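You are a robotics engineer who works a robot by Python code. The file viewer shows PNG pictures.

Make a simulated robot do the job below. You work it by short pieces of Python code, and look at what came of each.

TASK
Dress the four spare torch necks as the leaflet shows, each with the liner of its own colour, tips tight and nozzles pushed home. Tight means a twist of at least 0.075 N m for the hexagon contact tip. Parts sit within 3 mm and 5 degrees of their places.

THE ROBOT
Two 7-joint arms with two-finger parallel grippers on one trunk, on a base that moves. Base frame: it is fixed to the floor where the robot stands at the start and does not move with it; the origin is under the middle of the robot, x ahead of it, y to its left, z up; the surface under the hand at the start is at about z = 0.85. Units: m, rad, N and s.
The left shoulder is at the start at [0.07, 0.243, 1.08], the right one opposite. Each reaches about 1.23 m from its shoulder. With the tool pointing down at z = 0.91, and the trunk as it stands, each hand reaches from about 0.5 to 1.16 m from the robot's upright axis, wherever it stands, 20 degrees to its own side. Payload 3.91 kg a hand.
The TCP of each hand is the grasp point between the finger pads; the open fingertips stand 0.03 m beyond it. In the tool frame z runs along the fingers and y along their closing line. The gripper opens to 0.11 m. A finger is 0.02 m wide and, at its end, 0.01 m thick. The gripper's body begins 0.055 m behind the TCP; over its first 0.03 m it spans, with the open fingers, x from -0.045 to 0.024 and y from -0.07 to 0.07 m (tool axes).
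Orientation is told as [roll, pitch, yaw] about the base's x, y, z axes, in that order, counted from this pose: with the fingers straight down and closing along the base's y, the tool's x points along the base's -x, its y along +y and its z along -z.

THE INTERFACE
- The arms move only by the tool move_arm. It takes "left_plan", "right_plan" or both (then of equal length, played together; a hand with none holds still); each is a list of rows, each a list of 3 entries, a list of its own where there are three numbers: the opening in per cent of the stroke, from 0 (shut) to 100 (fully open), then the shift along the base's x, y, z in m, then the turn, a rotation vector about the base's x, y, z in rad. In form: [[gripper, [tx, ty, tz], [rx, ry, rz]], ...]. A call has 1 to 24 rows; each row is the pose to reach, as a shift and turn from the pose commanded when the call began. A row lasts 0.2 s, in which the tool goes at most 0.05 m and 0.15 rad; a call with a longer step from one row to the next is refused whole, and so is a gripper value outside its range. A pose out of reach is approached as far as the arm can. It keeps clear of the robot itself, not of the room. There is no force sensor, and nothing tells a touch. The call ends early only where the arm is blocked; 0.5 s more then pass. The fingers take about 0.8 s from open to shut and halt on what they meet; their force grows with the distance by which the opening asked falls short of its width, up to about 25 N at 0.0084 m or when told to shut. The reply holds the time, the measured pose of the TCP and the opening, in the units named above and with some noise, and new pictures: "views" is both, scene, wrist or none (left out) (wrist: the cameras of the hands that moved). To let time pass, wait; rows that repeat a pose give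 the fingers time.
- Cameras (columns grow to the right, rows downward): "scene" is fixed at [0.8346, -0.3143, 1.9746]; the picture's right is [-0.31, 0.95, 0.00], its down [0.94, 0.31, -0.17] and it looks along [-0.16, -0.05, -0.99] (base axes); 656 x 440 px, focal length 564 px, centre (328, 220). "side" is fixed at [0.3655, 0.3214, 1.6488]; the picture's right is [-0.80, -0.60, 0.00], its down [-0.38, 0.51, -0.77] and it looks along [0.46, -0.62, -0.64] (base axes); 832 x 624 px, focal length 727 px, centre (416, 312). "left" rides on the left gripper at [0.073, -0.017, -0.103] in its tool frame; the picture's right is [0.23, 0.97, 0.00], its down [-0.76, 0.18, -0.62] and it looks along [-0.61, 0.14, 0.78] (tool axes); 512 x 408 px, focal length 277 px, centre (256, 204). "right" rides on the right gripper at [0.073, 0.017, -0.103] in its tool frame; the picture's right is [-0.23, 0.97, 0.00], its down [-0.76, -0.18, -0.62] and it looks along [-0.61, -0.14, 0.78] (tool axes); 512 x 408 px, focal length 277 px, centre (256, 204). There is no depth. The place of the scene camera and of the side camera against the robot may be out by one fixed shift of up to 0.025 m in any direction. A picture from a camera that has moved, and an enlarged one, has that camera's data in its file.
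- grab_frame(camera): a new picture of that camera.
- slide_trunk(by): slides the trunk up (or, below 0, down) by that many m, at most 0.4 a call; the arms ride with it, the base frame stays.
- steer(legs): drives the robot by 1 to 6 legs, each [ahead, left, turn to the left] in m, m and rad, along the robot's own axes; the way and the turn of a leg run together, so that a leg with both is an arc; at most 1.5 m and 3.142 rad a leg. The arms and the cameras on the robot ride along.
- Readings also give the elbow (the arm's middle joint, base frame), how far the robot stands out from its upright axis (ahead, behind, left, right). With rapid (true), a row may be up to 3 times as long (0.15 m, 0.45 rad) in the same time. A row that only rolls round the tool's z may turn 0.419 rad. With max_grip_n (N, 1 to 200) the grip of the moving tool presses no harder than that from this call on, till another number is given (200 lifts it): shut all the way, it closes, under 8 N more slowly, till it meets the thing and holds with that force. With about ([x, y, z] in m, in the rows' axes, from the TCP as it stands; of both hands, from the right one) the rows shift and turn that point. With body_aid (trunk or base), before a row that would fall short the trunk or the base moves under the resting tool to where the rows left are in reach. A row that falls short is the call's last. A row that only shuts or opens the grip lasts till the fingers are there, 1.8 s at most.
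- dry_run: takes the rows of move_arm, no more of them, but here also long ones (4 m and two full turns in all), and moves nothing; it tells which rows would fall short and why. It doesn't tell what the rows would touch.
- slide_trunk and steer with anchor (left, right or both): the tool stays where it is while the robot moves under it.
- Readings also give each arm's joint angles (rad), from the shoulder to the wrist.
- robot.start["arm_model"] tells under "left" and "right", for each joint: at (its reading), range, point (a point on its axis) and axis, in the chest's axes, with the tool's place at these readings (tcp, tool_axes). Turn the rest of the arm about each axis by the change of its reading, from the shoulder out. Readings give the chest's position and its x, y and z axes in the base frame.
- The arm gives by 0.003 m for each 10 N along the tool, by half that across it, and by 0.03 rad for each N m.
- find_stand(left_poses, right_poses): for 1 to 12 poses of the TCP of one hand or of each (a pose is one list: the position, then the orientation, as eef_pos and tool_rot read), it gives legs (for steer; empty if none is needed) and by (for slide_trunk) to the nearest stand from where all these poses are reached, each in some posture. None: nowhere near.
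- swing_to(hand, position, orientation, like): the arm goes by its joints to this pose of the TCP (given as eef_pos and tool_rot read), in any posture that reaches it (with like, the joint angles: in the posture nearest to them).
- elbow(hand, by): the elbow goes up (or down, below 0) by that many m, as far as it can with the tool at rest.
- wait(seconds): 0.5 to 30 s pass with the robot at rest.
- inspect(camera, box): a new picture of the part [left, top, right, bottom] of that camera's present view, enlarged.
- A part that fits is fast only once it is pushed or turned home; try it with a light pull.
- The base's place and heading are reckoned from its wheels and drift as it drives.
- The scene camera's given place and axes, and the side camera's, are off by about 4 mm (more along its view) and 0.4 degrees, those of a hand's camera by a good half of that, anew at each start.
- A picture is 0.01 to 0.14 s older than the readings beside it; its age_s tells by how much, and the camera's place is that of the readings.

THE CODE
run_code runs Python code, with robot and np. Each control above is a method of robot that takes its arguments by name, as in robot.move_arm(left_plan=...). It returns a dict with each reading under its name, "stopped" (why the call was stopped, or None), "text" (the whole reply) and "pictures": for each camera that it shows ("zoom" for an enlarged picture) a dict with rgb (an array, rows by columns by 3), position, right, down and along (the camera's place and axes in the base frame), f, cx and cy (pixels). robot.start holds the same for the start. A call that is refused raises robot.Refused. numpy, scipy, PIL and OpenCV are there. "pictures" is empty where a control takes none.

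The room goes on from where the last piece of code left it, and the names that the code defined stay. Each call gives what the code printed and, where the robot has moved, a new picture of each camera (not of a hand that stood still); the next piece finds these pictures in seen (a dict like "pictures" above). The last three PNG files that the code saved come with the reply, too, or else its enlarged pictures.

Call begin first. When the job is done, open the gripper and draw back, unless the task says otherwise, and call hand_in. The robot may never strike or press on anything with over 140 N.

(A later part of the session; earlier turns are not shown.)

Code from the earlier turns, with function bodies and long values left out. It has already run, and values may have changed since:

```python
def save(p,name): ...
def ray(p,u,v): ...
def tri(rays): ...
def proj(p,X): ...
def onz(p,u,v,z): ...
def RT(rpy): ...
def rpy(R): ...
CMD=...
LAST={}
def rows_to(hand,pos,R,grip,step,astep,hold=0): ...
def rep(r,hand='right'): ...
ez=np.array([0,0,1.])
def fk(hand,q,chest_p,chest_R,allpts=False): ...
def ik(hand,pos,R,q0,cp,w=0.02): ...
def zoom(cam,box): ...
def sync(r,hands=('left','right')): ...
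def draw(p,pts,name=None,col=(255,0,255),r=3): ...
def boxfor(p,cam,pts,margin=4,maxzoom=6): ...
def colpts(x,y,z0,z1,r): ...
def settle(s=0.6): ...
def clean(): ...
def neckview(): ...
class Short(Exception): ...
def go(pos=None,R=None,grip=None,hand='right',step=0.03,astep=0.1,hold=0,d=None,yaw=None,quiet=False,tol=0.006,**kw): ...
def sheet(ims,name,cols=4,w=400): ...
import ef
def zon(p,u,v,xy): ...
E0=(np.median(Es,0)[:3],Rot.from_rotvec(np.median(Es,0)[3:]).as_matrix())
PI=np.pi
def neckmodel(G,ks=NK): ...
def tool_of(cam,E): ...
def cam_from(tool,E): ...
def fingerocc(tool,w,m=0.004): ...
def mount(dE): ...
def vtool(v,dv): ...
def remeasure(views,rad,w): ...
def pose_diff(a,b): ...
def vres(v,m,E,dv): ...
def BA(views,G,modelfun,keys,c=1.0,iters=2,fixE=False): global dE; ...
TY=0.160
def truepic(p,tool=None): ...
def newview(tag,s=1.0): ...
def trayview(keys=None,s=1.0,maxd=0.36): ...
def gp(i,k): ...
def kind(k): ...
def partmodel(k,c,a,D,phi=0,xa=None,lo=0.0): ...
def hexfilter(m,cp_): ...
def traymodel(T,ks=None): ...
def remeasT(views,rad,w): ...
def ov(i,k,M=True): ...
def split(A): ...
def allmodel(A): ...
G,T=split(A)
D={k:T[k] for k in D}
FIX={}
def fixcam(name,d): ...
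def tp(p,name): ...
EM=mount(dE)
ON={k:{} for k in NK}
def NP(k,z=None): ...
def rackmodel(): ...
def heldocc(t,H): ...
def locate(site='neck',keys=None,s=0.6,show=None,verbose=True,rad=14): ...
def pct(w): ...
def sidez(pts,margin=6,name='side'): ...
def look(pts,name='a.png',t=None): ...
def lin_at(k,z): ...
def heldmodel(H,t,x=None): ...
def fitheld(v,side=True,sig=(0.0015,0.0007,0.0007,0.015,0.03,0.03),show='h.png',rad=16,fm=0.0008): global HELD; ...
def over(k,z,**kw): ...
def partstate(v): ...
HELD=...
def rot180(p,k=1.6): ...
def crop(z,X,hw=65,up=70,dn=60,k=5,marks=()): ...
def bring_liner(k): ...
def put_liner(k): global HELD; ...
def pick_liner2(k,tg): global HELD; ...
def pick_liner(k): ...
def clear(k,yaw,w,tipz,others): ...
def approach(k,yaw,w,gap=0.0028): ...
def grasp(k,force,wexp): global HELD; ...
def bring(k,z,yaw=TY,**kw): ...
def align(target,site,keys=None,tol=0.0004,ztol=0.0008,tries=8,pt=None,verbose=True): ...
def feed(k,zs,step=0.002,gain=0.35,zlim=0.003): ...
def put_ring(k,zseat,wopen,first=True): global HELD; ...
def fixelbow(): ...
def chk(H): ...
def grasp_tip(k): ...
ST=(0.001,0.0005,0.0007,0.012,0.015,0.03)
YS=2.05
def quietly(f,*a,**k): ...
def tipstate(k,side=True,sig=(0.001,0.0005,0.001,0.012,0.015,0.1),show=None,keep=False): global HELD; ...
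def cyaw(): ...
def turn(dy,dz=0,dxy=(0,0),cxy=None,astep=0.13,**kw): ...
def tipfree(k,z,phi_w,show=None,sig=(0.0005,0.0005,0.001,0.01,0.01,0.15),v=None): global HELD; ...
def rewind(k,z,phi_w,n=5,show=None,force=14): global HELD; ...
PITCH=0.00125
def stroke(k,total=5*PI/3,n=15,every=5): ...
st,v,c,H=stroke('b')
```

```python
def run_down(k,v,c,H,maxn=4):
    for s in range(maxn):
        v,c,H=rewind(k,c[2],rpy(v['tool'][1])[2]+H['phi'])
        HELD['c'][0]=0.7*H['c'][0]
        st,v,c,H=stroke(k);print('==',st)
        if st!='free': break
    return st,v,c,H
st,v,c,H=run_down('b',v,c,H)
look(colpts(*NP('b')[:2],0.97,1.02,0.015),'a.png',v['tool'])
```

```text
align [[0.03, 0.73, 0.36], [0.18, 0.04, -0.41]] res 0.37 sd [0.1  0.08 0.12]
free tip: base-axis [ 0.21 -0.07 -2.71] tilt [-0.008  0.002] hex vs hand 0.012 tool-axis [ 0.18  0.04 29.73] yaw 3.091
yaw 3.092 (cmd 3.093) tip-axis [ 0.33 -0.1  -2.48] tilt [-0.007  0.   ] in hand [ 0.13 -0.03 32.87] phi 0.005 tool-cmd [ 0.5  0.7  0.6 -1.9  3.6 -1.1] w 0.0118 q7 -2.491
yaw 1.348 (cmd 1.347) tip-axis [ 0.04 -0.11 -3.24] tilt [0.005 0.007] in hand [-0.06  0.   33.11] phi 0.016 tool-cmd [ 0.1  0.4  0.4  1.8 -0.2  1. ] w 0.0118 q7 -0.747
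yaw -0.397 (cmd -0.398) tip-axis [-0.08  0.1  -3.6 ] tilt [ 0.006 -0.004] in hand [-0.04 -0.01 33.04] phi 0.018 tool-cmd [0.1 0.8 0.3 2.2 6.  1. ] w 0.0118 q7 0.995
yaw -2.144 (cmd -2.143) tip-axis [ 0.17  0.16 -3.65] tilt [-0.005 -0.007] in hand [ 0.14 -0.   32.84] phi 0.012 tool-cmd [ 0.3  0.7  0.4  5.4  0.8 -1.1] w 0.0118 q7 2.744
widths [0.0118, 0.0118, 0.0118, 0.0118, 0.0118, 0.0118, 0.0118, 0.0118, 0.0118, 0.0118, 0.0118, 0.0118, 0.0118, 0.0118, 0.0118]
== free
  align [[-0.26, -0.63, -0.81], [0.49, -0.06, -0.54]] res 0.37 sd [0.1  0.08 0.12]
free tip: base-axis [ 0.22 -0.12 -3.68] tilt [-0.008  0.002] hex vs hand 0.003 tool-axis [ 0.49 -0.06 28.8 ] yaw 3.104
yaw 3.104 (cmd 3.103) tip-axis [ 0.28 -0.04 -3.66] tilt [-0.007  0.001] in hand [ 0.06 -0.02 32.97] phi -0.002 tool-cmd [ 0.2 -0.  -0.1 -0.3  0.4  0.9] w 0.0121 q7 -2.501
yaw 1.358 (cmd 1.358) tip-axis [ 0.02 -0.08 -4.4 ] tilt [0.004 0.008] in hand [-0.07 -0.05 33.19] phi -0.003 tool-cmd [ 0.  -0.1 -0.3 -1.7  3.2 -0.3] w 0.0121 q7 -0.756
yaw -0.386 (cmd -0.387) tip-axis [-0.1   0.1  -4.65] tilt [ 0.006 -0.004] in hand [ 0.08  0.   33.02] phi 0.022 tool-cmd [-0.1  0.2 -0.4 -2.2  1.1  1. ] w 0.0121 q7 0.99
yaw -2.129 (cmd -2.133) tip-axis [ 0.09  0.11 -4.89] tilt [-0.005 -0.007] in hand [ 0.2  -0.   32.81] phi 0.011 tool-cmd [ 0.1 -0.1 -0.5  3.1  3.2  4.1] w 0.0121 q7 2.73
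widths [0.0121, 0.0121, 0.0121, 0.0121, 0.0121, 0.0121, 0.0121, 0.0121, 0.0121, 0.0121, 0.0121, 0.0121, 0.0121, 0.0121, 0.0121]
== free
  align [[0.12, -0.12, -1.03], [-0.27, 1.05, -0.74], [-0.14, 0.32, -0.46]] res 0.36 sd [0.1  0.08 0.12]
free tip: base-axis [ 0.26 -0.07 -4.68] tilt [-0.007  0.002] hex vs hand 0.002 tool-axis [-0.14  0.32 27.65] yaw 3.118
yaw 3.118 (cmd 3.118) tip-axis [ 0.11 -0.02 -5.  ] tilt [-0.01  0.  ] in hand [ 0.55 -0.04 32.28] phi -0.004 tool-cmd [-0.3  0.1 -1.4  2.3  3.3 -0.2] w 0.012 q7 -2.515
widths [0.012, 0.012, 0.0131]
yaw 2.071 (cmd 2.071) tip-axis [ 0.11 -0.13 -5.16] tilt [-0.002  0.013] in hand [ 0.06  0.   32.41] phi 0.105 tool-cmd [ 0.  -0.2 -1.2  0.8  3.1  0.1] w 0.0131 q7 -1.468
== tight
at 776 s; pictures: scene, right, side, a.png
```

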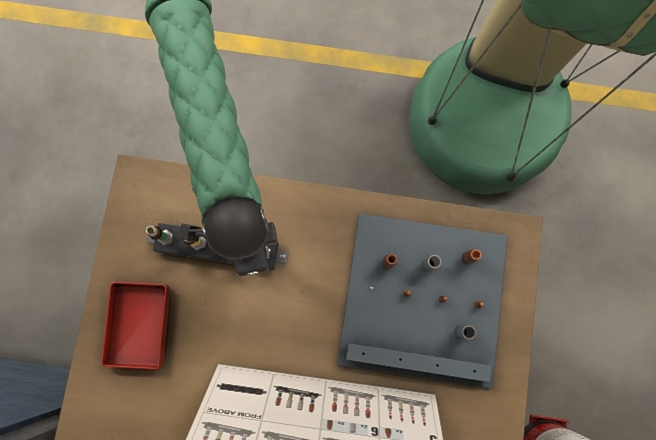

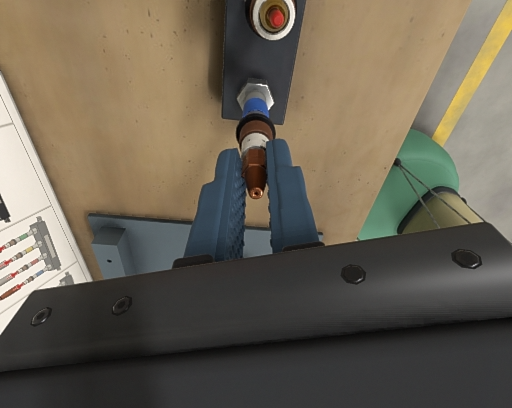

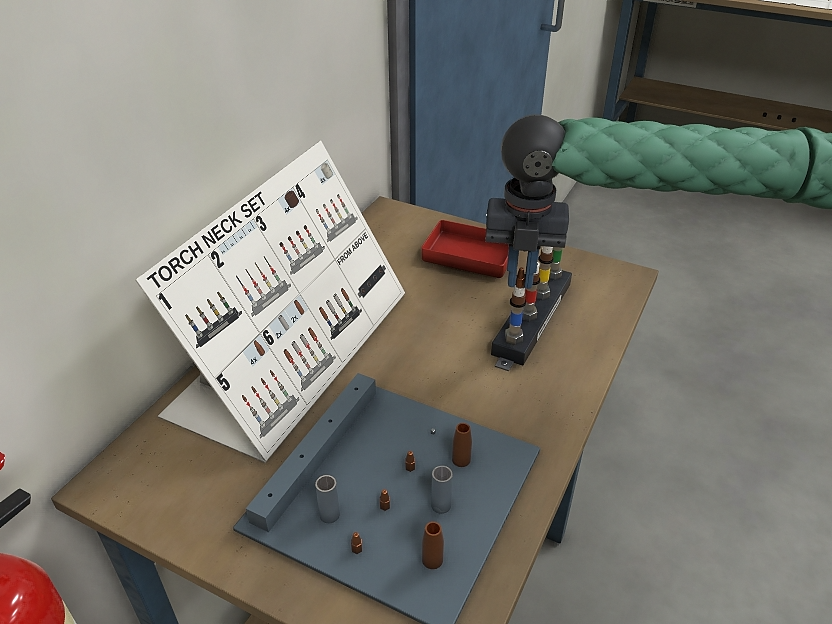

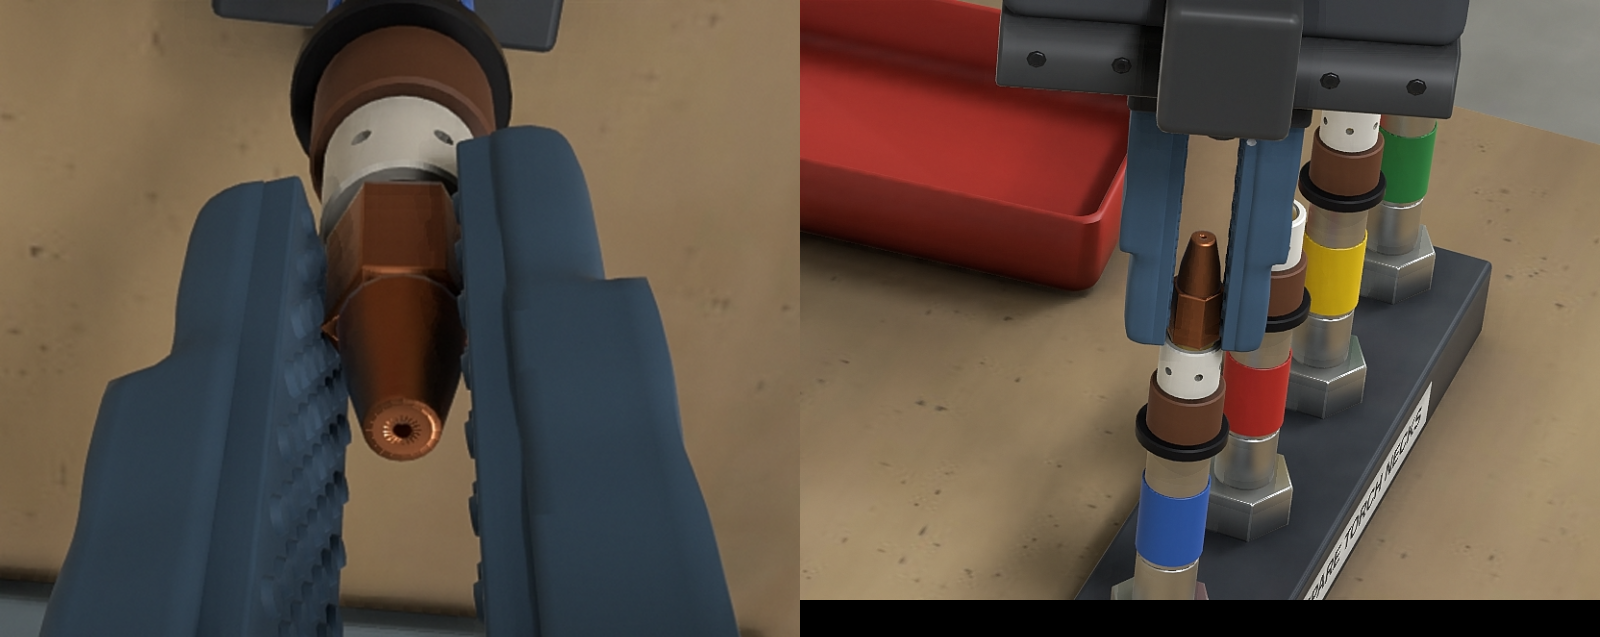

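```python
def hexangle(k,z,v=None,show=None):
    """multi-start fit of the world hex angle of the tip on neck k"""
    v=v or locate(verbose=False);t=v['tool'];w=v['r']['right_gripper_width'];P=colpts(*NP(k)[:2],z,z+0.031,0.012)
    pics=[(zoom('right',boxfor(truepic(v['full'],t),'right',P)),cam_from(t,EM)),(sidez(P),FIX['side']['cam'])];clean()
    fo=fingerocc(t,w+0.002,0.0008)
    def mod(x): return partmodel('t1',NP(k,z)+x[:3],ez,D,x[3])
    best=None
    for ph in np.arange(0,PI/3,0.05):
        m,occ=mod(np.array([0,0,0,ph]));sc=0
        for p,cam in pics[:1]:
            S=ef.samples(m,occ+fo,cam,p,0.0005,lambda n,h=hexfilter(m,cam[0]):h(n) and '.hb' in n)
            if not S: continue
            u=np.concatenate([s[2] for s in S]);n=np.concatenate([s[3] for s in S]);I=ef.smooth(p)
            sc=max(np.mean(np.linalg.norm(ef.samp(I,u+[0,dy]+1.5*n)-ef.samp(I,u+[0,dy]-1.5*n),axis=-1).clip(0,30)) for dy in range(-6,7))
        if best is None or sc>best[0]: best=(sc,ph)
    x=np.array([0,0,0,best[1]])
    for ww in (5,3,2.5):
        m,occ=mod(x);Ms=[ef.measure(ef.samples(m,occ+fo,cam,p,0.0005,hexfilter(m,cam[0])),p,ww,thr=2.0) for p,cam in pics];x0=x.copy();x0[:3]=0
        x,C,res=ef.gn(lambda x:np.concatenate([ef.resid(M,mod(x)[0],cam,p) for M,(p,cam) in zip(Ms,pics)]),x0,np.array([0.0002,0.0002,0.001,0.3]),[1e-5]*4,c=0.6)
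    m,occ=mod(x)
    if show: sheet([ef.overlay(p,ef.samples(m,occ+fo,cam,p,0.001,hexfilter(m,cam[0])),None,2 if p['rgb'].shape[1]<600 else 1) for p,cam in pics],show,2,800)
    print('hex angle %.3f +- %.3f  base mm'%(x[3]%(PI/3),np.sqrt(C[3,3])),np.round(1e3*(NP(k,z)+x[:3]-NP(k)),2),'res %.2f'%np.median(abs(res)))
    return x[3]%(PI/3),z+x[2]
ZT=G['zt']-0.0051
go(grip=pct(0.026),hold=3,quiet=True);HELD=None
ph,zz=hexangle('b',ZT,show='a.png')
y=ph+round((TY+0.2-ph)/(PI/3))*PI/3
turn(y-cyaw(),cxy=np.zeros(3),astep=0.3)
v=align(NP('b',ZT+0.033),'neck',tol=0.0004,ztol=0.0007,tries=8)
ph,zz=hexangle('b',ZT,v,show='b.png');print(cyaw())
```

```text
hex angle 0.268 +- 0.024  base mm [ 0.12  0.06 -5.24] res 0.43
  align [[0.34, 0.96, -0.28], [0.48, 0.26, -0.98], [-0.01, -0.27, -0.29]] res 0.30 sd [0.1  0.07 0.14]
hex angle 0.257 +- 0.015  base mm [-0.09  0.04 -4.97] res 0.34
0.26762328168029503
at 782 s; pictures: scene, right, side, a.png, b.png
```

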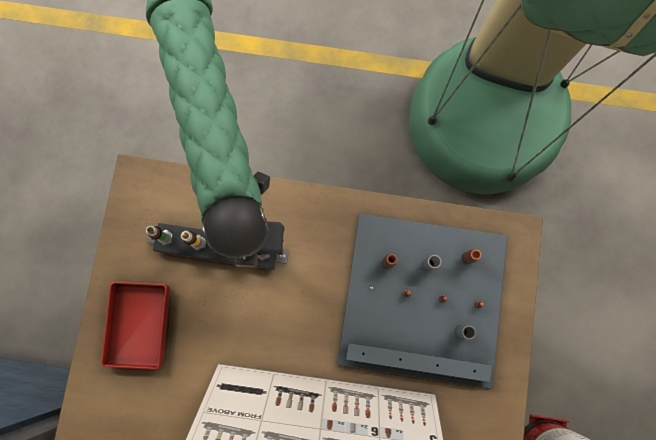

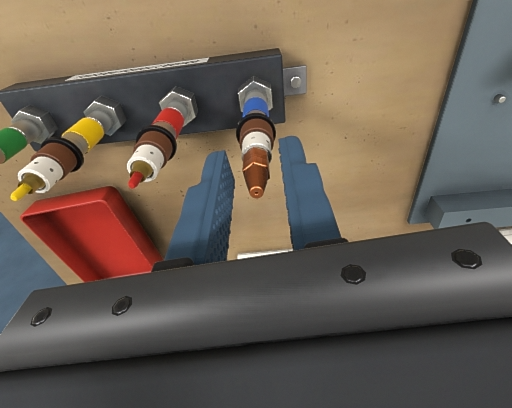

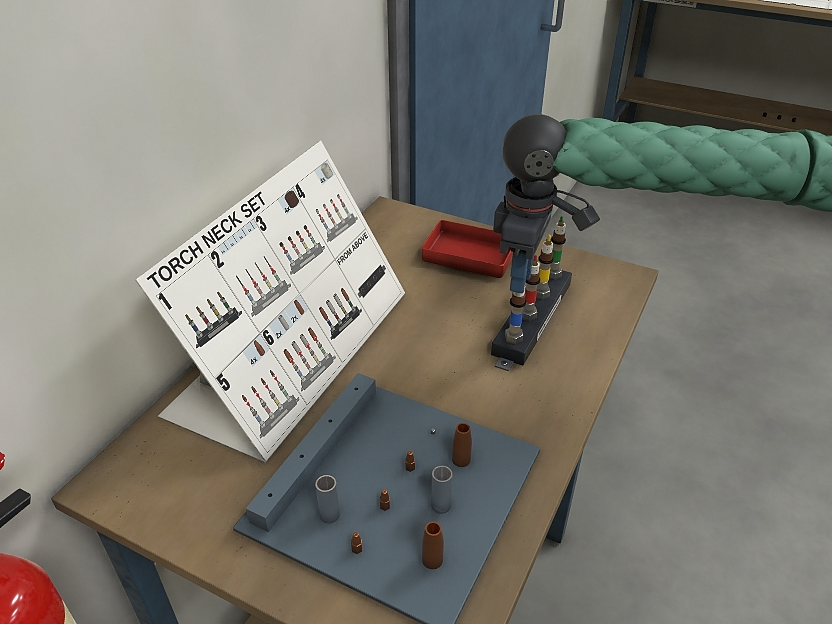

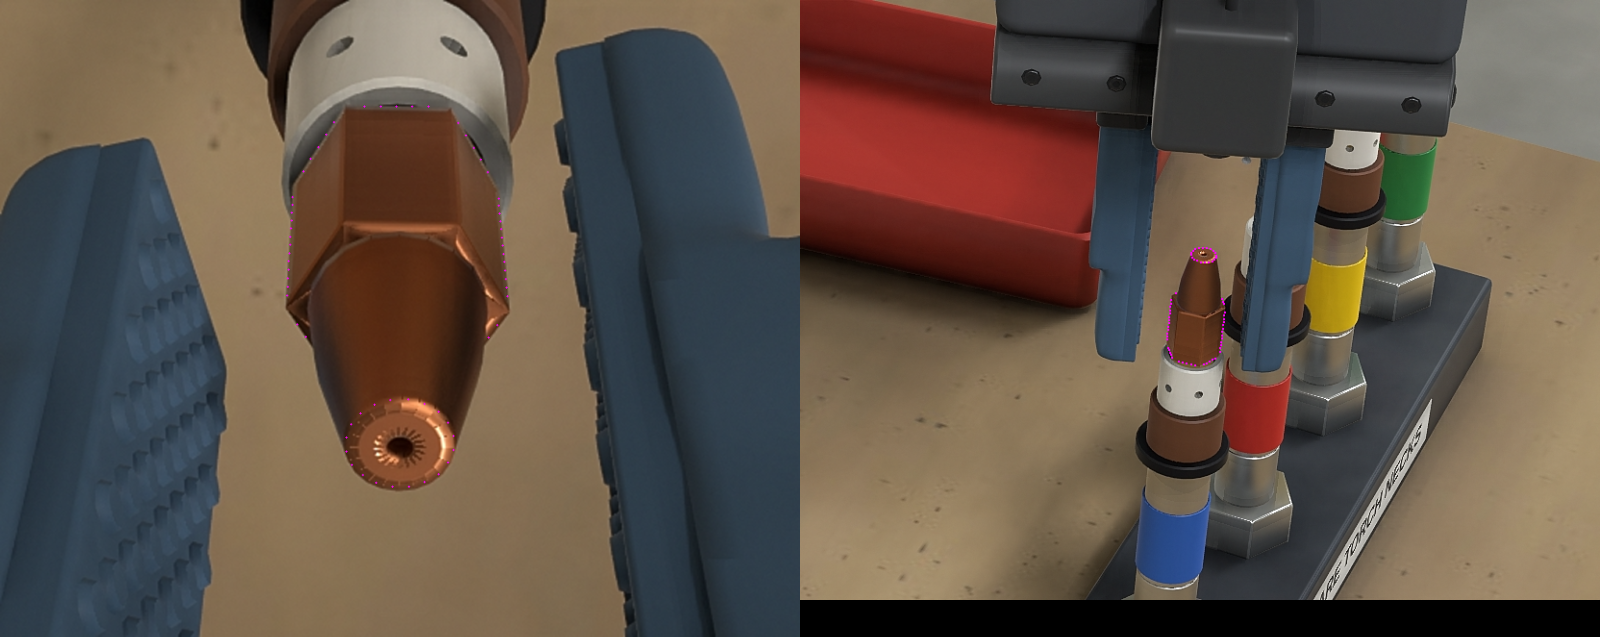

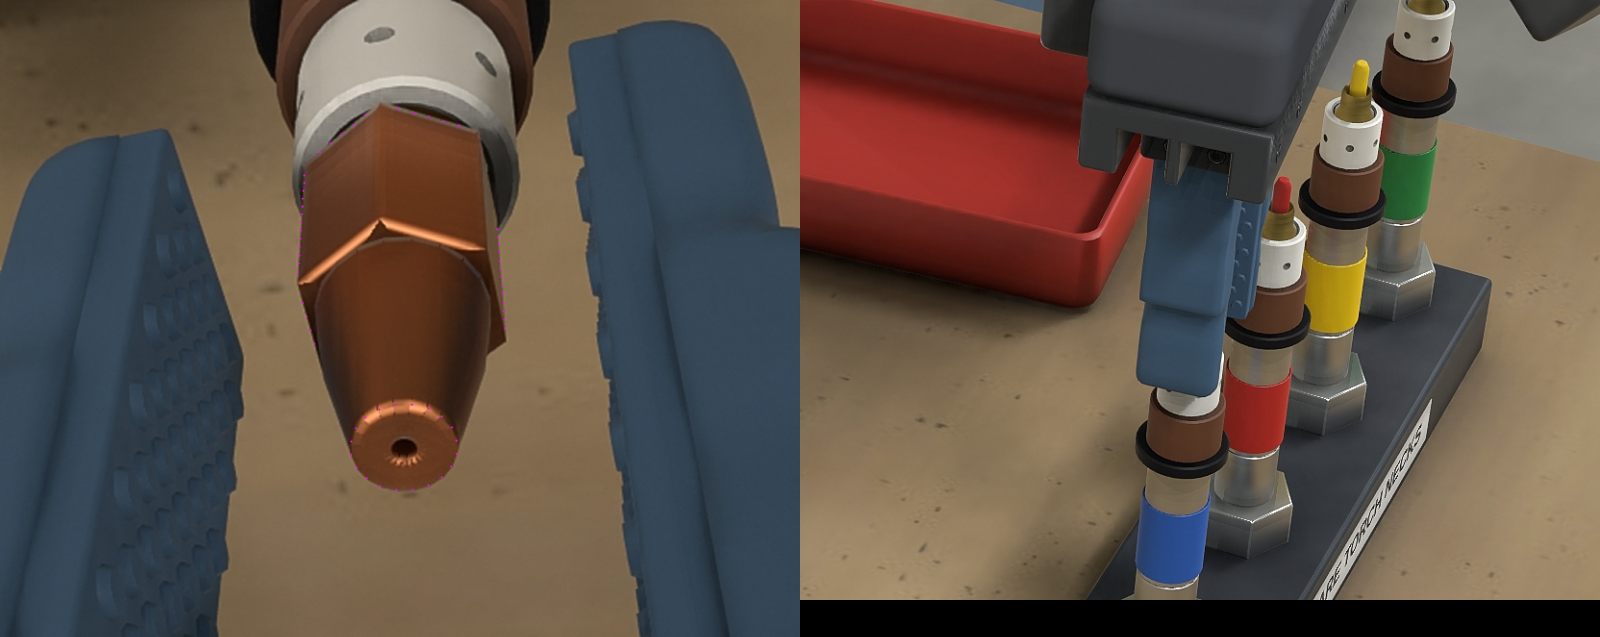

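```python
def lagrun(n,dy,label):
    out=[]
    for i in range(n):
        turn(dy,cxy=np.zeros(3));v=locate(verbose=False,s=0.5);d=pose_diff(v['tool'],CMD['right'])
        out.append((round(cyaw(),3),round(d[5]*1e3,1),round(v['r']['right_gripper_width']*1e3,1),round(1e3*(v['r']['right_tool_rot'][2]-cyaw()),1)))
    print(label);[print('  cmd yaw %.3f  lag mrad %.1f  width %.1f  readlag %.1f'%o) for o in out];return out
turn(0.14,cxy=np.zeros(3))
base=lagrun(9,-0.0165,'open')
HELD=dict(k='t1',c=np.array([0,0,0.033]),a=np.array([0,0,-1.]),phi=0.)
go(grip=0,hold=6,quiet=True,max_grip_n=20);rep(settle())
load=lagrun(16,-0.0165,'20 N')
go(grip=pct(0.026),hold=3,quiet=True);HELD=None
ph,zz=hexangle('b',ZT,show='a.png')
```

```text
open
  cmd yaw 0.391  lag mrad 1.0  width 26.6  readlag 2.9
  cmd yaw 0.375  lag mrad 0.1  width 26.6  readlag 1.4
  cmd yaw 0.358  lag mrad -1.0  width 26.6  readlag -2.1
  cmd yaw 0.342  lag mrad 1.5  width 26.6  readlag 1.4
  cmd yaw 0.325  lag mrad 0.6  width 26.6  readlag 1.9
  cmd yaw 0.309  lag mrad -0.4  width 26.6  readlag -1.6
  cmd yaw 0.292  lag mrad -1.3  width 26.6  readlag -1.1
  cmd yaw 0.276  lag mrad 0.8  width 26.6  readlag 1.4
  cmd yaw 0.259  lag mrad -0.2  width 26.6  readlag -1.1
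t 795.0 right pos [0.7526, -0.4756, 1.018] err mm [ 1.   1.  -0.6] rot [0.002, 0.002, 0.258] w 0.012 q [1.396, 1.173, -1.356, 1.784, 1.515, -1.63, 0.342]
20 N
  cmd yaw 0.243  lag mrad 1.7  width 12.0  readlag 0.4
  cmd yaw 0.226  lag mrad 4.8  width 12.0  readlag 5.9
  cmd yaw 0.210  lag mrad 5.1  width 12.0  readlag 6.4
  cmd yaw 0.193  lag mrad 6.9  width 12.1  readlag 6.9
  cmd yaw 0.177  lag mrad 2.7  width 12.2  readlag 5.4
  cmd yaw 0.160  lag mrad 3.6  width 12.3  readlag 3.9
  cmd yaw 0.144  lag mrad 7.6  width 12.4  readlag 7.4
  cmd yaw 0.127  lag mrad 2.4  width 12.4  readlag 1.9
  cmd yaw 0.111  lag mrad 6.3  width 12.5  readlag 7.4
  cmd yaw 0.094  lag mrad 3.5  width 12.4  readlag 3.9
  cmd yaw 0.078  lag mrad 7.4  width 12.5  readlag 9.4
  cmd yaw 0.061  lag mrad 1.7  width 12.6  readlag 1.9
  cmd yaw 0.045  lag mrad 5.5  width 12.6  readlag 6.4
  cmd yaw 0.028  lag mrad 1.4  width 12.6  readlag 2.9
  cmd yaw 0.012  lag mrad 2.3  width 12.7  readlag 2.4
  cmd yaw -0.005  lag mrad 5.3  width 12.7  readlag 6.9
hex angle 0.255 +- 0.024  base mm [-0.02  0.06 -5.26] res 0.46
at 812 s; pictures: scene, right, side, a.png
```

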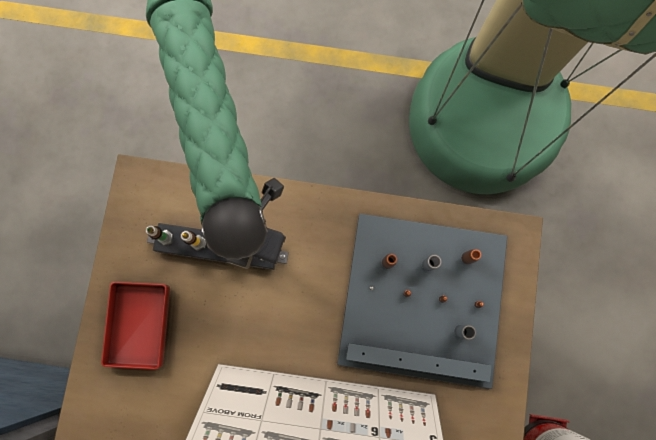

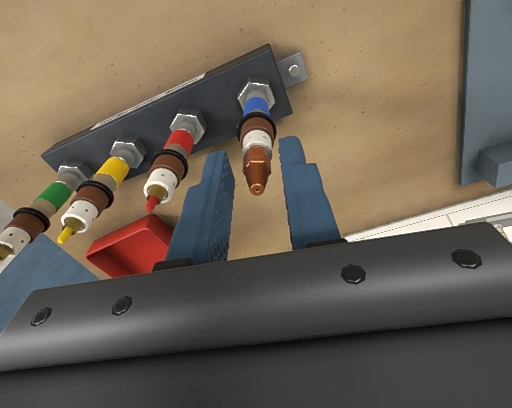

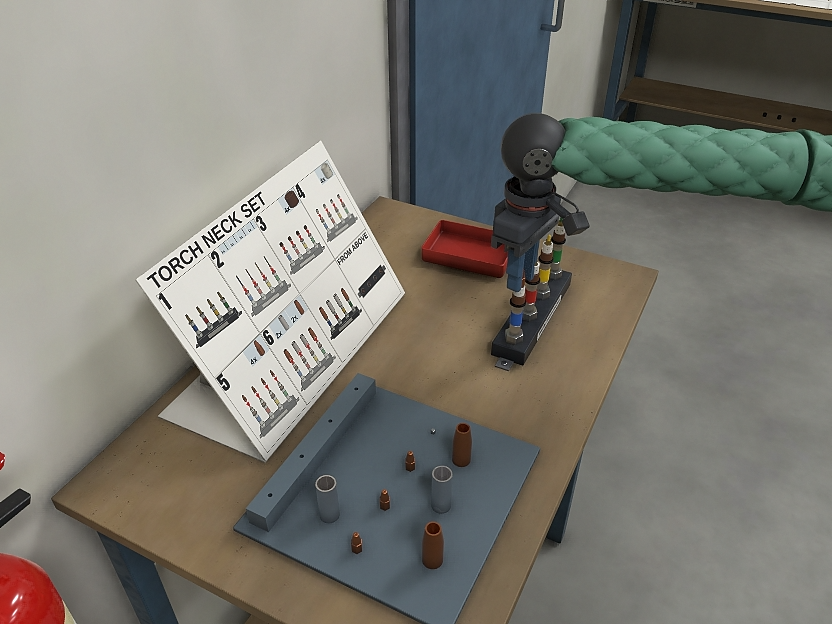

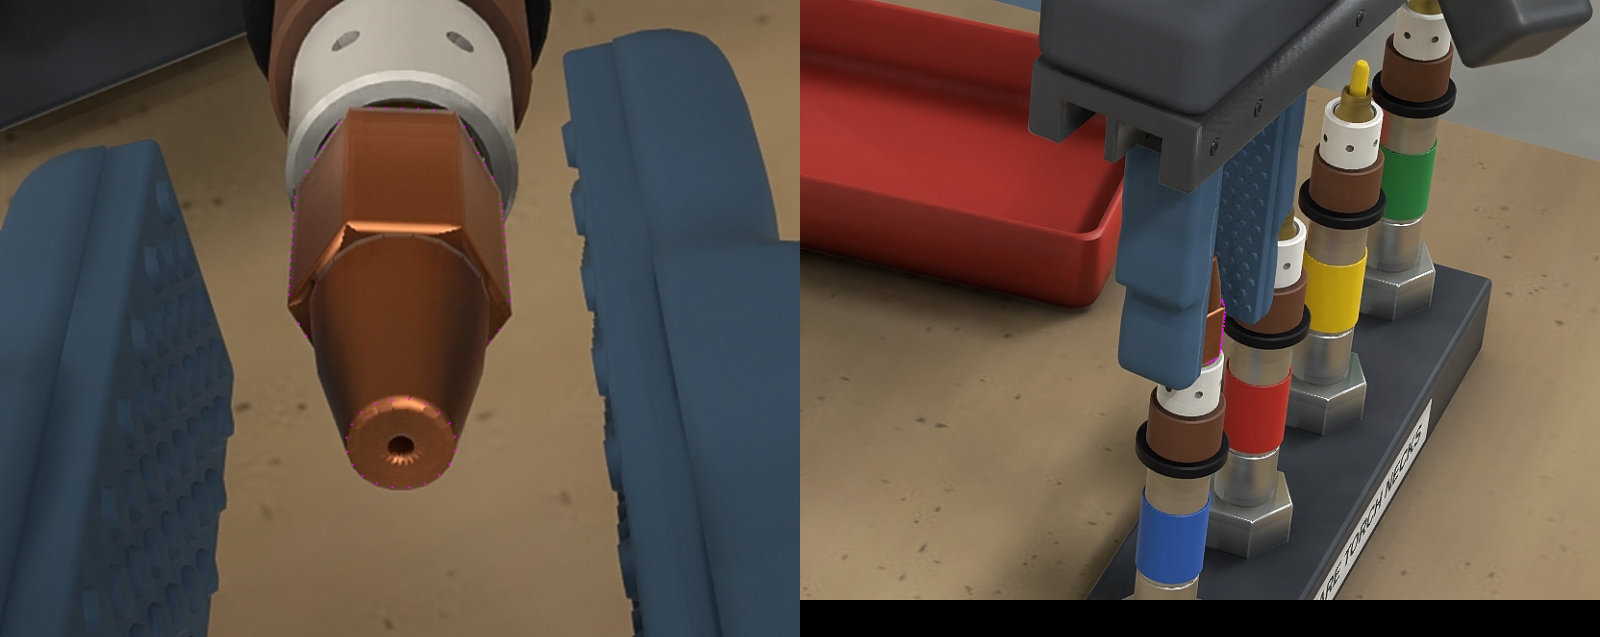

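```python
def leave(k,kd,z):
    ON[k][kd]=dict(z=z)
    go(d=[0,0,0.04],quiet=True,step=0.01);p=CMD['right'][0];go([p[0],p[1],1.10],quiet=True)
    y=cyaw()
    if abs(y-TY)>0.05: go(yaw=(y+TY)/2,quiet=True,astep=0.15);go(yaw=TY,quiet=True,astep=0.15)
leave('b','t',ZT)
YEND=dict(b=-2.15,r=-2.28,y=-2.38,g=-2.52)
def fetch_tip(t,k):
    approach(t,TY,0.026,gap=0.003);grasp_tip(t)
    go(NP(k,1.10),yaw=TY,quiet=True);go(NP(k,G['zt']+0.025+HELD['c'][2]),quiet=True,step=0.015)
    chk(fitheld(locate(),sig=ST,show=None))
    go(yaw=YS,quiet=True,astep=0.15);chk(fitheld(locate(),sig=ST,show=None))
def start_tip(k):
    v=over(k,G['zt']+0.0125,ztol=0.001,tol=0.0006,tries=5)
    v=over(k,G['zt']+0.002,ztol=0.0008,tol=0.0004,tries=10)
    v,c,H=tipstate(k);assert np.linalg.norm((c-NP(k))[:2])<0.0009
    for i in range(8):
        e=c-NP(k);z0=c[2];go(d=[-0.25*e[0],-0.25*e[1],-0.001],quiet=True);v,c,H=tipstate(k)
        if c[2]-G['zt']<-0.0007 and z0-c[2]<0.0002 and z0-G['zt']<-0.0007: break
        assert v['tool'][0][2]-CMD['right'][0][2]<0.0032
    look(colpts(*NP(k)[:2],0.97,1.02,0.015),'a.png',v['tool'])
    return v,c,H
fetch_tip('t2','r');v,c,H=start_tip('r')
```

```text
loc [ 0.7413 -0.1833  0.9734] -cmd [ 1.28  1.84 -1.56 -3.54  2.06 -1.47] -read [0.2  0.46 0.07] sd [0.04 0.05 0.05] res 0.32 n 791 w 0.0260
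loc [ 0.7398 -0.1849  0.8946] -cmd [ 0.49  1.15 -0.78 -3.08  2.27 -1.26] -read [ 0.46 -0.28 -0.69] sd [0.02 0.02 0.04] res 0.40 n 564 w 0.0260
  align [[0.24, 0.31, 0.18]] res 0.38 sd [0.02 0.02 0.04]
t 826.7 right pos [0.7396, -0.1843, 0.8907] err mm [ 0.2  1.9 -1.2] rot [-0.002, 0.002, 0.159] w 0.0117 q [1.258, 0.799, -1.433, 1.874, 1.33, -1.546, 0.904]
loc [ 0.7612 -0.5388  1.046 ] -cmd [-0.84  0.28 -1.79  0.14  1.23 -1.51] -read [-0.   -0.08  0.12] sd [0.1  0.1  0.09] res 0.25 n 734 w 0.0117
held t2 c [ 0.13 -0.03 32.85] a [-0.0088 -0.0029 -1.    ] phi -0.002 dx [-0.21 -0.04 -0.33 -0.13 11.79 -2.37] sd [ 0.3   0.09  0.5   3.16  5.24 23.19] res 0.27 [81, 0]
loc [ 0.7627 -0.5382  1.0473] -cmd [ 0.7   0.89 -0.51 -0.94  3.82 -0.88] -read [-0.41 -0.19  0.4 ] sd [0.13 0.1  0.34] res 0.40 n 211 w 0.0117
held t2 c [-0.01  0.04 32.85] a [-0.0049 -0.0051 -1.    ] phi -0.003 dx [-0.09  0.05 -0.   -2.21 -3.9  -0.58] sd [ 0.06  0.05  0.08  3.5   3.31 23.19] res 0.37 [93, 60]
  align [[0.42, 0.27, -0.33]] res 0.43 sd [0.13 0.08 0.36]
  align [[-0.84, -0.2, -0.21], [-0.01, 0.27, -0.53]] res 0.49 sd [0.12 0.07 0.34]
yaw 2.048 (cmd 2.050) tip-axis [ 0.23 -0.1   1.85] tilt [0.002 0.011] in hand [ 0.32  0.01 32.58] phi 0.003 tool-cmd [-0.   0.4 -0.7 -0.3  3.8 -2. ] w 0.0117 q7 -1.567
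yaw 2.050 (cmd 2.050) tip-axis [ 0.06 -0.04  1.09] tilt [-0.     0.014] in hand [ 0.15 -0.06 32.96] phi -0.002 tool-cmd [-0.1  0.3 -0.1 -0.7  3.1 -0.4] w 0.0117 q7 -1.567
yaw 2.050 (cmd 2.050) tip-axis [ 0.03 -0.09 -1.  ] tilt [-0.003  0.013] in hand [ 0.25 -0.09 33.33] phi -0.005 tool-cmd [-0.3  0.3 -0.8 -0.7  2.3 -0.4] w 0.0119 q7 -1.567
yaw 2.048 (cmd 2.050) tip-axis [ 0.06 -0.13 -1.02] tilt [-0.003  0.012] in hand [ 0.29 -0.08 33.24] phi -0.005 tool-cmd [-0.2  0.3  0.1 -0.9  1.8 -1.7] w 0.0119 q7 -1.567
at 847 s; pictures: scene, right, side, a.png
```

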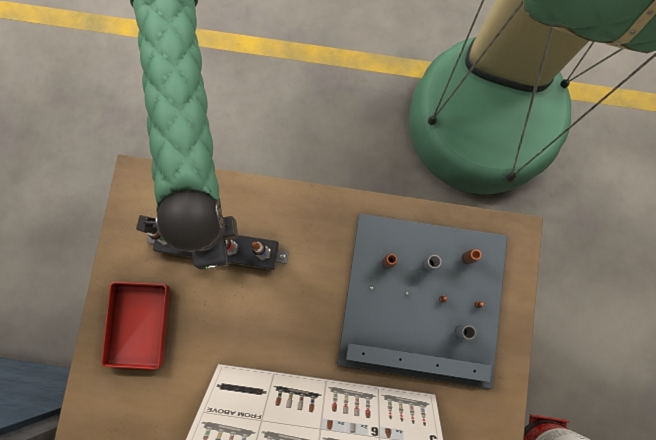

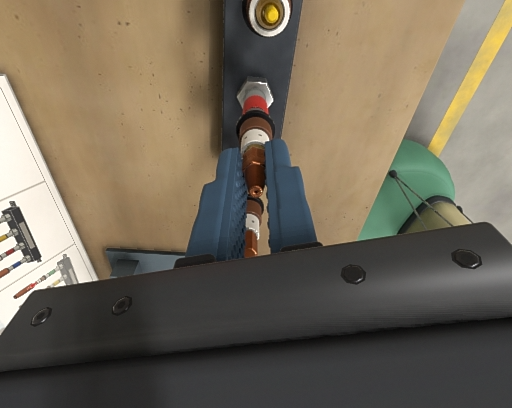

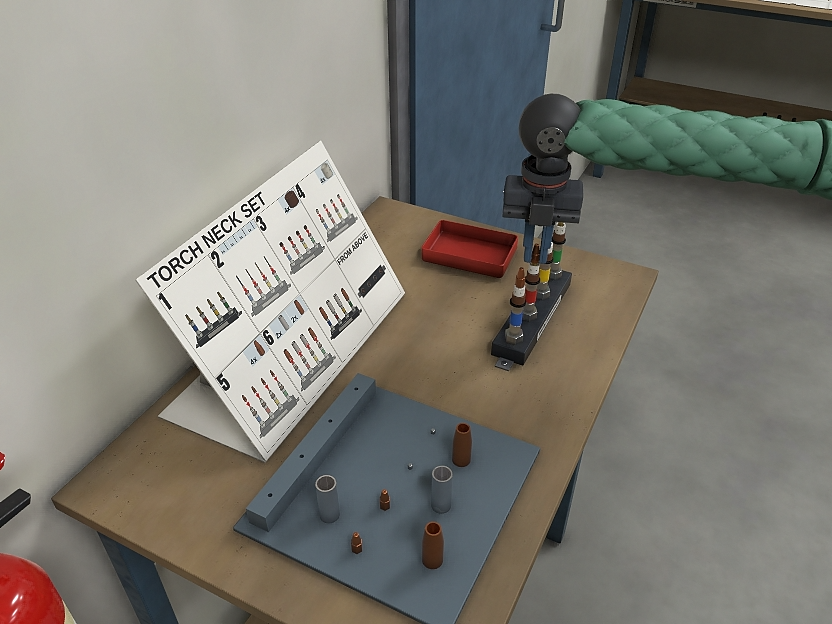

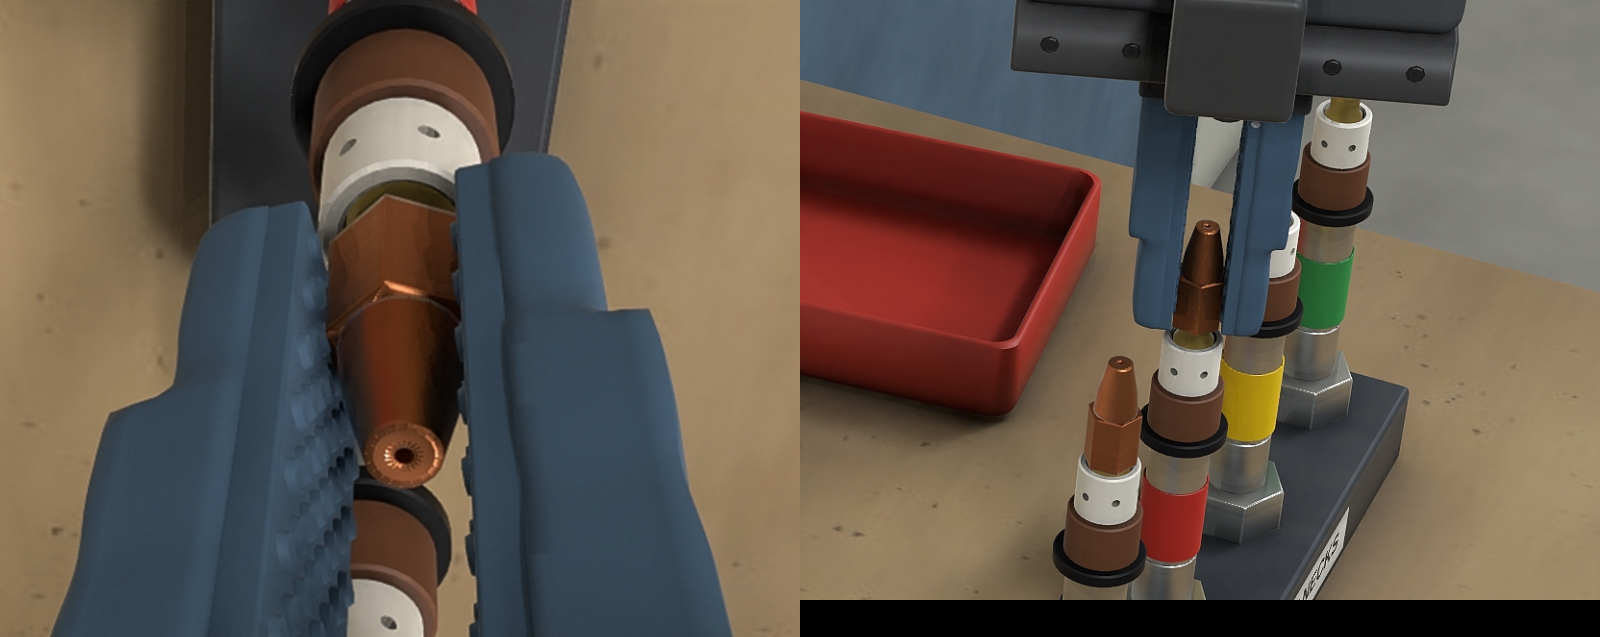

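```python
def screw(k,v,c,H):
    global HELD
    go(d=[0,0,-0.0007],quiet=True);HELD['c'][0]=0.8*H['c'][0];z0=c[2]
    st,v,c,H=stroke(k,total=cyaw()-YEND[k],n=12,every=4);print('==',st)
    assert st=='free' and z0-c[2]>0.0004
    st,v,c,H=run_down(k,v,c,H,maxn=5)
    look(colpts(*NP(k)[:2],0.97,1.02,0.015),'a.png',v['tool'])
    return st,v,c,H
st,v,c,H=screw('r',v,c,H)
```

```text
yaw 0.604 (cmd 0.607) tip-axis [-0.13 -0.06 -1.29] tilt [0.009 0.003] in hand [ 0.47 -0.04 32.88] phi 0.008 tool-cmd [-0.1  0.5  0.4 -0.7  4.  -2.7] w 0.0119 q7 -0.126
yaw -0.837 (cmd -0.837) tip-axis [-0.    0.05 -1.71] tilt [ 0.001 -0.007] in hand [ 0.38 -0.06 33.05] phi 0.005 tool-cmd [-0.   0.2  0.5  3.8  2.2 -0.8] w 0.0119 q7 1.312
yaw -2.284 (cmd -2.280) tip-axis [ 0.09  0.08 -1.92] tilt [-0.007 -0.006] in hand [ 0.52 -0.02 32.63] phi 0.005 tool-cmd [-0.3  0.2  0.1  0.5  2.5 -4. ] w 0.0119 q7 2.759
widths [0.0119, 0.0119, 0.0119, 0.0119, 0.0119, 0.0119, 0.0119, 0.0119, 0.0119, 0.0119, 0.0119, 0.0119]
== free
  align [[-0.09, 0.72, -0.84], [-0.1, 0.69, -0.84], [0.06, -0.23, -0.67]] res 0.31 sd [0.09 0.08 0.09]
free tip: base-axis [ 0.1  -0.06 -1.87] tilt [-0.009  0.004] hex vs hand 0.009 tool-axis [ 0.06 -0.23 30.41] yaw 2.955
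yaw 2.955 (cmd 2.957) tip-axis [ 0.13 -0.01 -1.86] tilt [-0.01   0.003] in hand [ 0.38 -0.05 32.6 ] phi 0.001 tool-cmd [-0.4  0.7 -0.9  3.1  4.3 -2.2] w 0.012 q7 -2.478
yaw 1.207 (cmd 1.212) tip-axis [ 0.04  0.03 -2.57] tilt [0.007 0.01 ] in hand [ 0.15 -0.08 32.87] phi 0.006 tool-cmd [-0.4  0.7 -1.   1.3  5.2 -4.4] w 0.012 q7 -0.733
yaw -0.540 (cmd -0.534) tip-axis [-0.08  0.09 -2.59] tilt [ 0.007 -0.007] in hand [ 0.41 -0.02 32.48] phi 0.011 tool-cmd [-0.3  0.8 -1.   1.8  4.8 -6.1] w 0.012 q7 1.011
yaw -2.282 (cmd -2.279) tip-axis [ 0.06  0.09 -2.92] tilt [-0.007 -0.006] in hand [ 0.59 -0.04 32.25] phi 0.009 tool-cmd [-0.4  0.6 -1.2 -0.6  5.8 -3.5] w 0.012 q7 2.754
widths [0.012, 0.012, 0.012, 0.012, 0.012, 0.012, 0.012, 0.012, 0.012, 0.012, 0.012, 0.012, 0.012, 0.012, 0.012]
== free
  align [[0.58, -0.64, -1.57], [0.04, 0.27, -1.43], [-0.04, 0.28, -0.21]] res 0.33 sd [0.09 0.08 0.09]
free tip: base-axis [ 0.13 -0.06 -2.92] tilt [-0.008  0.004] hex vs hand 0.006 tool-axis [-0.04  0.28 29.87] yaw 2.960
yaw 2.960 (cmd 2.962) tip-axis [ 0.07  0.02 -3.17] tilt [-0.012  0.004] in hand [ 0.35 -0.05 32.36] phi 0.006 tool-cmd [-0.1  0.1 -2.1  3.   2.4 -2.4] w 0.0119 q7 -2.485
yaw 1.213 (cmd 1.217) tip-axis [ 0.04  0.04 -3.64] tilt [0.006 0.01 ] in hand [ 0.25 -0.11 32.47] phi 0.009 tool-cmd [-0.2  0.1 -2.1  3.9  1.5 -4. ] w 0.0119 q7 -0.737
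yaw -0.527 (cmd -0.528) tip-axis [-0.04  0.04 -3.75] tilt [ 0.007 -0.007] in hand [ 0.33 -0.04 32.26] phi 0.009 tool-cmd [-0.   0.1 -2.1  4.   3.2  1.3] w 0.0119 q7 1.0
yaw -2.275 (cmd -2.274) tip-axis [-0.01  0.03 -4.16] tilt [-0.008 -0.008] in hand [ 0.38 -0.06 32.4 ] phi 0.011 tool-cmd [-0.2 -0.1 -2.   3.3  0.4 -1.1] w 0.0119 q7 2.747
widths [0.0119, 0.0119, 0.0119, 0.0119, 0.0119, 0.0119, 0.0119, 0.0119, 0.0119, 0.0119, 0.0119, 0.0119, 0.0119, 0.0119, 0.0119]
== free
  align [[-0.04, 0.57, -2.75], [-0.16, 0.54, -1.61], [0.03, -0.4, -0.43]] res 0.33 sd [0.09 0.07 0.09]
free tip: base-axis [ 0.11 -0.06 -3.95] tilt [-0.009  0.003] hex vs hand 0.010 tool-axis [ 0.03 -0.4  28.41] yaw 2.967
yaw 2.967 (cmd 2.972) tip-axis [ 0.22 -0.08 -4.07] tilt [-0.015  0.004] in hand [-0.39 -0.   31.63] phi 0.004 tool-cmd [ 0.4  0.2 -3.2  5.  -1.2 -4.8] w 0.0118 q7 -2.491
yaw 1.224 (cmd 1.227) tip-axis [ 0.19 -0.17 -4.64] tilt [0.001 0.017] in hand [-0.55 -0.28 31.95] phi -0.002 tool-cmd [-0.1  0.1 -3.1 -1.3  1.5 -2.8] w 0.0118 q7 -0.747
yaw -0.523 (cmd -0.519) tip-axis [-0.05  0.06 -4.79] tilt [ 0.008 -0.006] in hand [-0.44 -0.08 31.78] phi 0.010 tool-cmd [ 0.   0.5 -3.   3.8  3.3 -3.9] w 0.0118 q7 0.997
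yaw -2.264 (cmd -2.264) tip-axis [-0.    0.07 -5.17] tilt [-0.008 -0.008] in hand [-0.36 -0.06 31.91] phi 0.012 tool-cmd [ 0.2  0.4 -2.9  3.5  0.6 -0.3] w 0.0118 q7 2.738
widths [0.0118, 0.0118, 0.0118, 0.0118, 0.0118, 0.0118, 0.0118, 0.0118, 0.0118, 0.0118, 0.0118, 0.0118, 0.0118, 0.0118, 0.0118]
== free
  align [[-0.32, 0.23, -3.18], [0.19, 0.49, -1.9], [0.0, 0.47, -0.75]] res 0.33 sd [0.08 0.07 0.09]
free tip: base-axis [ 0.13 -0.08 -4.98] tilt [-0.009  0.004] hex vs hand 0.009 tool-axis [ 0.    0.47 27.08] yaw 2.978
yaw 2.978 (cmd 2.983) tip-axis [ 0.1  -0.03 -5.19] tilt [-0.013  0.003] in hand [ 0.1  -0.11 31.54] phi 0.010 tool-cmd [ 0.1  0.5 -3.7 -2.1  3.4 -5.4] w 0.0123 q7 -2.501
widths [0.0124, 0.0137]
yaw 2.284 (cmd 2.285) tip-axis [ 0.02 -0.08 -5.2 ] tilt [-0.004  0.006] in hand [ 0.39 -0.05 31.84] phi 0.004 tool-cmd [-0.2  0.5 -3.3  4.4  2.  -1.3] w 0.0137 q7 -1.81
== tight
at 953 s; pictures: scene, right, side, a.png
```

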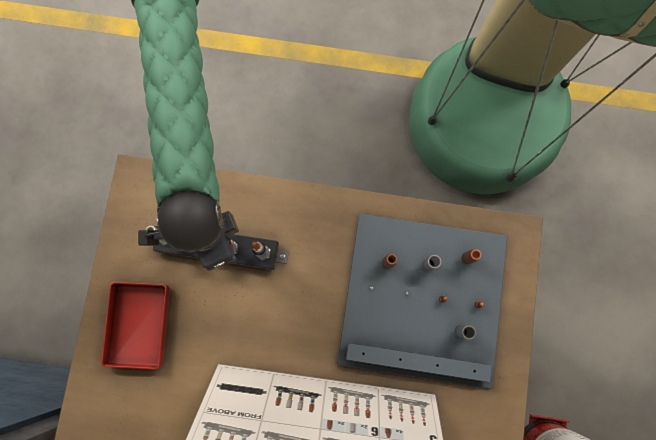

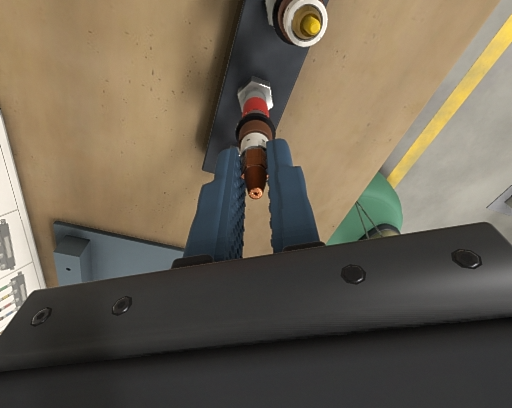

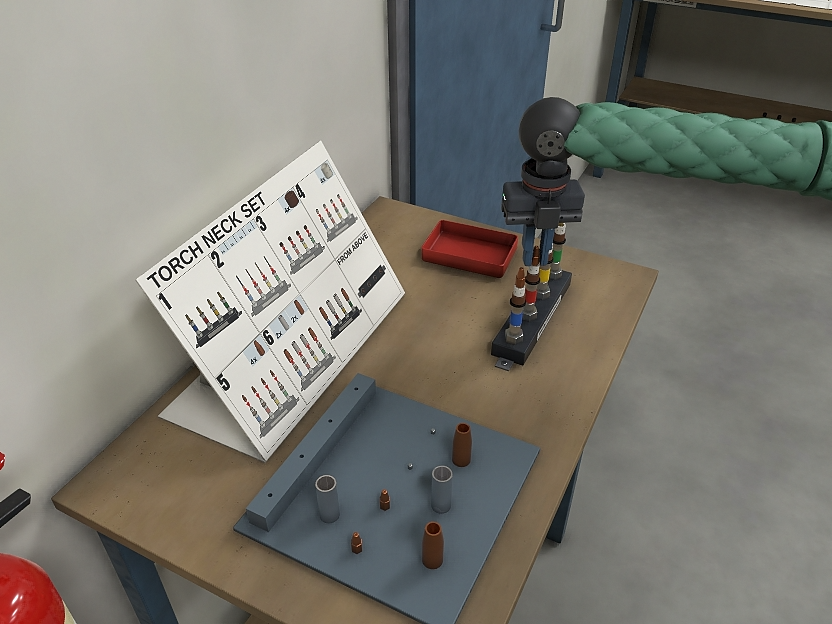

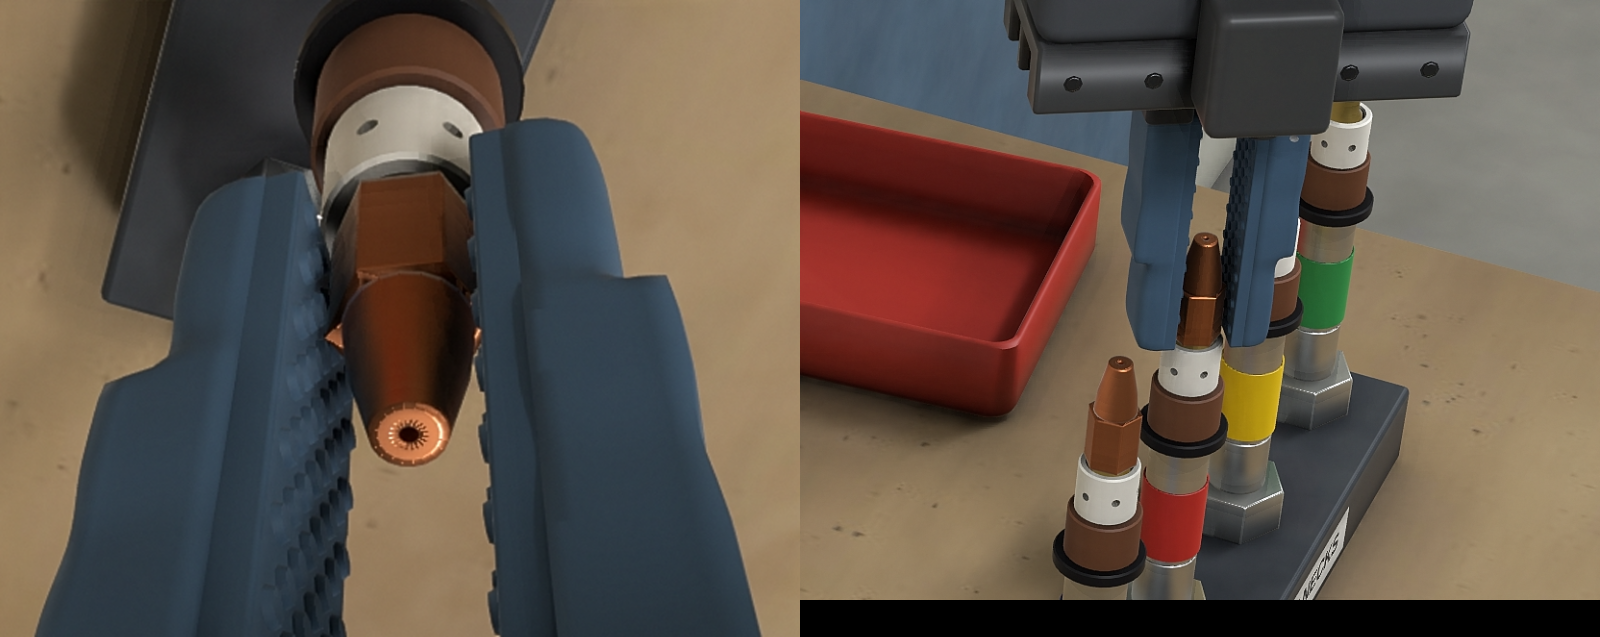

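```python
def resync():
    r=settle(0.6);p=robot.grab_frame(camera='right')['pictures']['right'];t=tool_of(ef.cam_of(p),E0)
    off=0.5*(np.array(r['right_eef_pos'])+t[0])-CMD['right'][0];print('resync mm',np.round(off*1e3,1))
    CMD['right'][0]=CMD['right'][0]+np.where(abs(off)>0.001,off,0)
def finish_tip(k):
    global HELD
    go(grip=pct(0.026),hold=3,quiet=True);HELD=None;resync()
    ph,zz=hexangle(k,ZT)
    y=ph+round((TY+0.1-ph)/(PI/3))*PI/3
    y0=cyaw();turn((y-y0)/2,cxy=np.zeros(3),astep=0.3);turn((y-y0)/2,cxy=np.zeros(3),astep=0.3)
    v=align(NP(k,ZT+0.033),'neck',tol=0.0004,ztol=0.0007,tries=8)
    ph,zz=hexangle(k,ZT,v);turn((ph-cyaw()+PI/6)%(PI/3)-PI/6+0.066,cxy=np.zeros(3))
    base=quietly(lagrun,4,-0.0165,'open')
    HELD=dict(k='t1',c=np.array([0,0,0.033]),a=np.array([0,0,-1.]),phi=0.)
    go(grip=0,hold=6,quiet=True,max_grip_n=20)
    load=quietly(lagrun,12,-0.0165,'20 N')
    print('open lag',[float(b[1]) for b in base],'\nloaded lag',[float(b[1]) for b in load],'\nwidth',[b[2] for b in load])
    print('twist estimate N m: mean %.2f peak %.2f'%((np.mean([b[1] for b in load[2:]])-np.mean([b[1] for b in base]))/30,(np.max([b[1] for b in load])-np.mean([b[1] for b in base]))/30))
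    go(grip=pct(0.026),hold=3,quiet=True);HELD=None
    ph2,zz=hexangle(k,ZT,show='b.png');print('hex moved by %.3f'%((ph2-ph+PI/6)%(PI/3)-PI/6))
    leave(k,'t',ZT);resync()
finish_tip('r')
```

```text
resync mm [-0.7 -0.  -3.9]
hex angle 0.578 +- 0.023  base mm [-0.03 -0.02 -5.15] res 0.44
  align [[0.63, 0.12, -0.82], [0.65, 0.14, -0.8], [-0.37, -0.11, -0.69]] res 0.24 sd [0.08 0.08 0.08]
hex angle 0.624 +- 0.017  base mm [-0.03 -0.01 -4.9 ] res 0.29
open lag [-0.4, -1.6, -2.4, -0.8] 
loaded lag [1.2, 2.9, 2.8, 6.7, 2.4, 5.0, 5.5, 2.3, 5.8, 5.1, 1.6, 5.5] 
width [11.7, 11.7, 11.7, 11.8, 11.8, 11.9, 12.0, 12.3, 12.4, 12.5, 12.6, 12.6]
twist estimate N m: mean 0.19 peak 0.27
hex angle 0.625 +- 0.026  base mm [-0.07 -0.03 -4.84] res 0.36
hex moved by 0.000
resync mm [1.5 0.8 2.2]
at 984 s; pictures: scene, right, side, b.png
```

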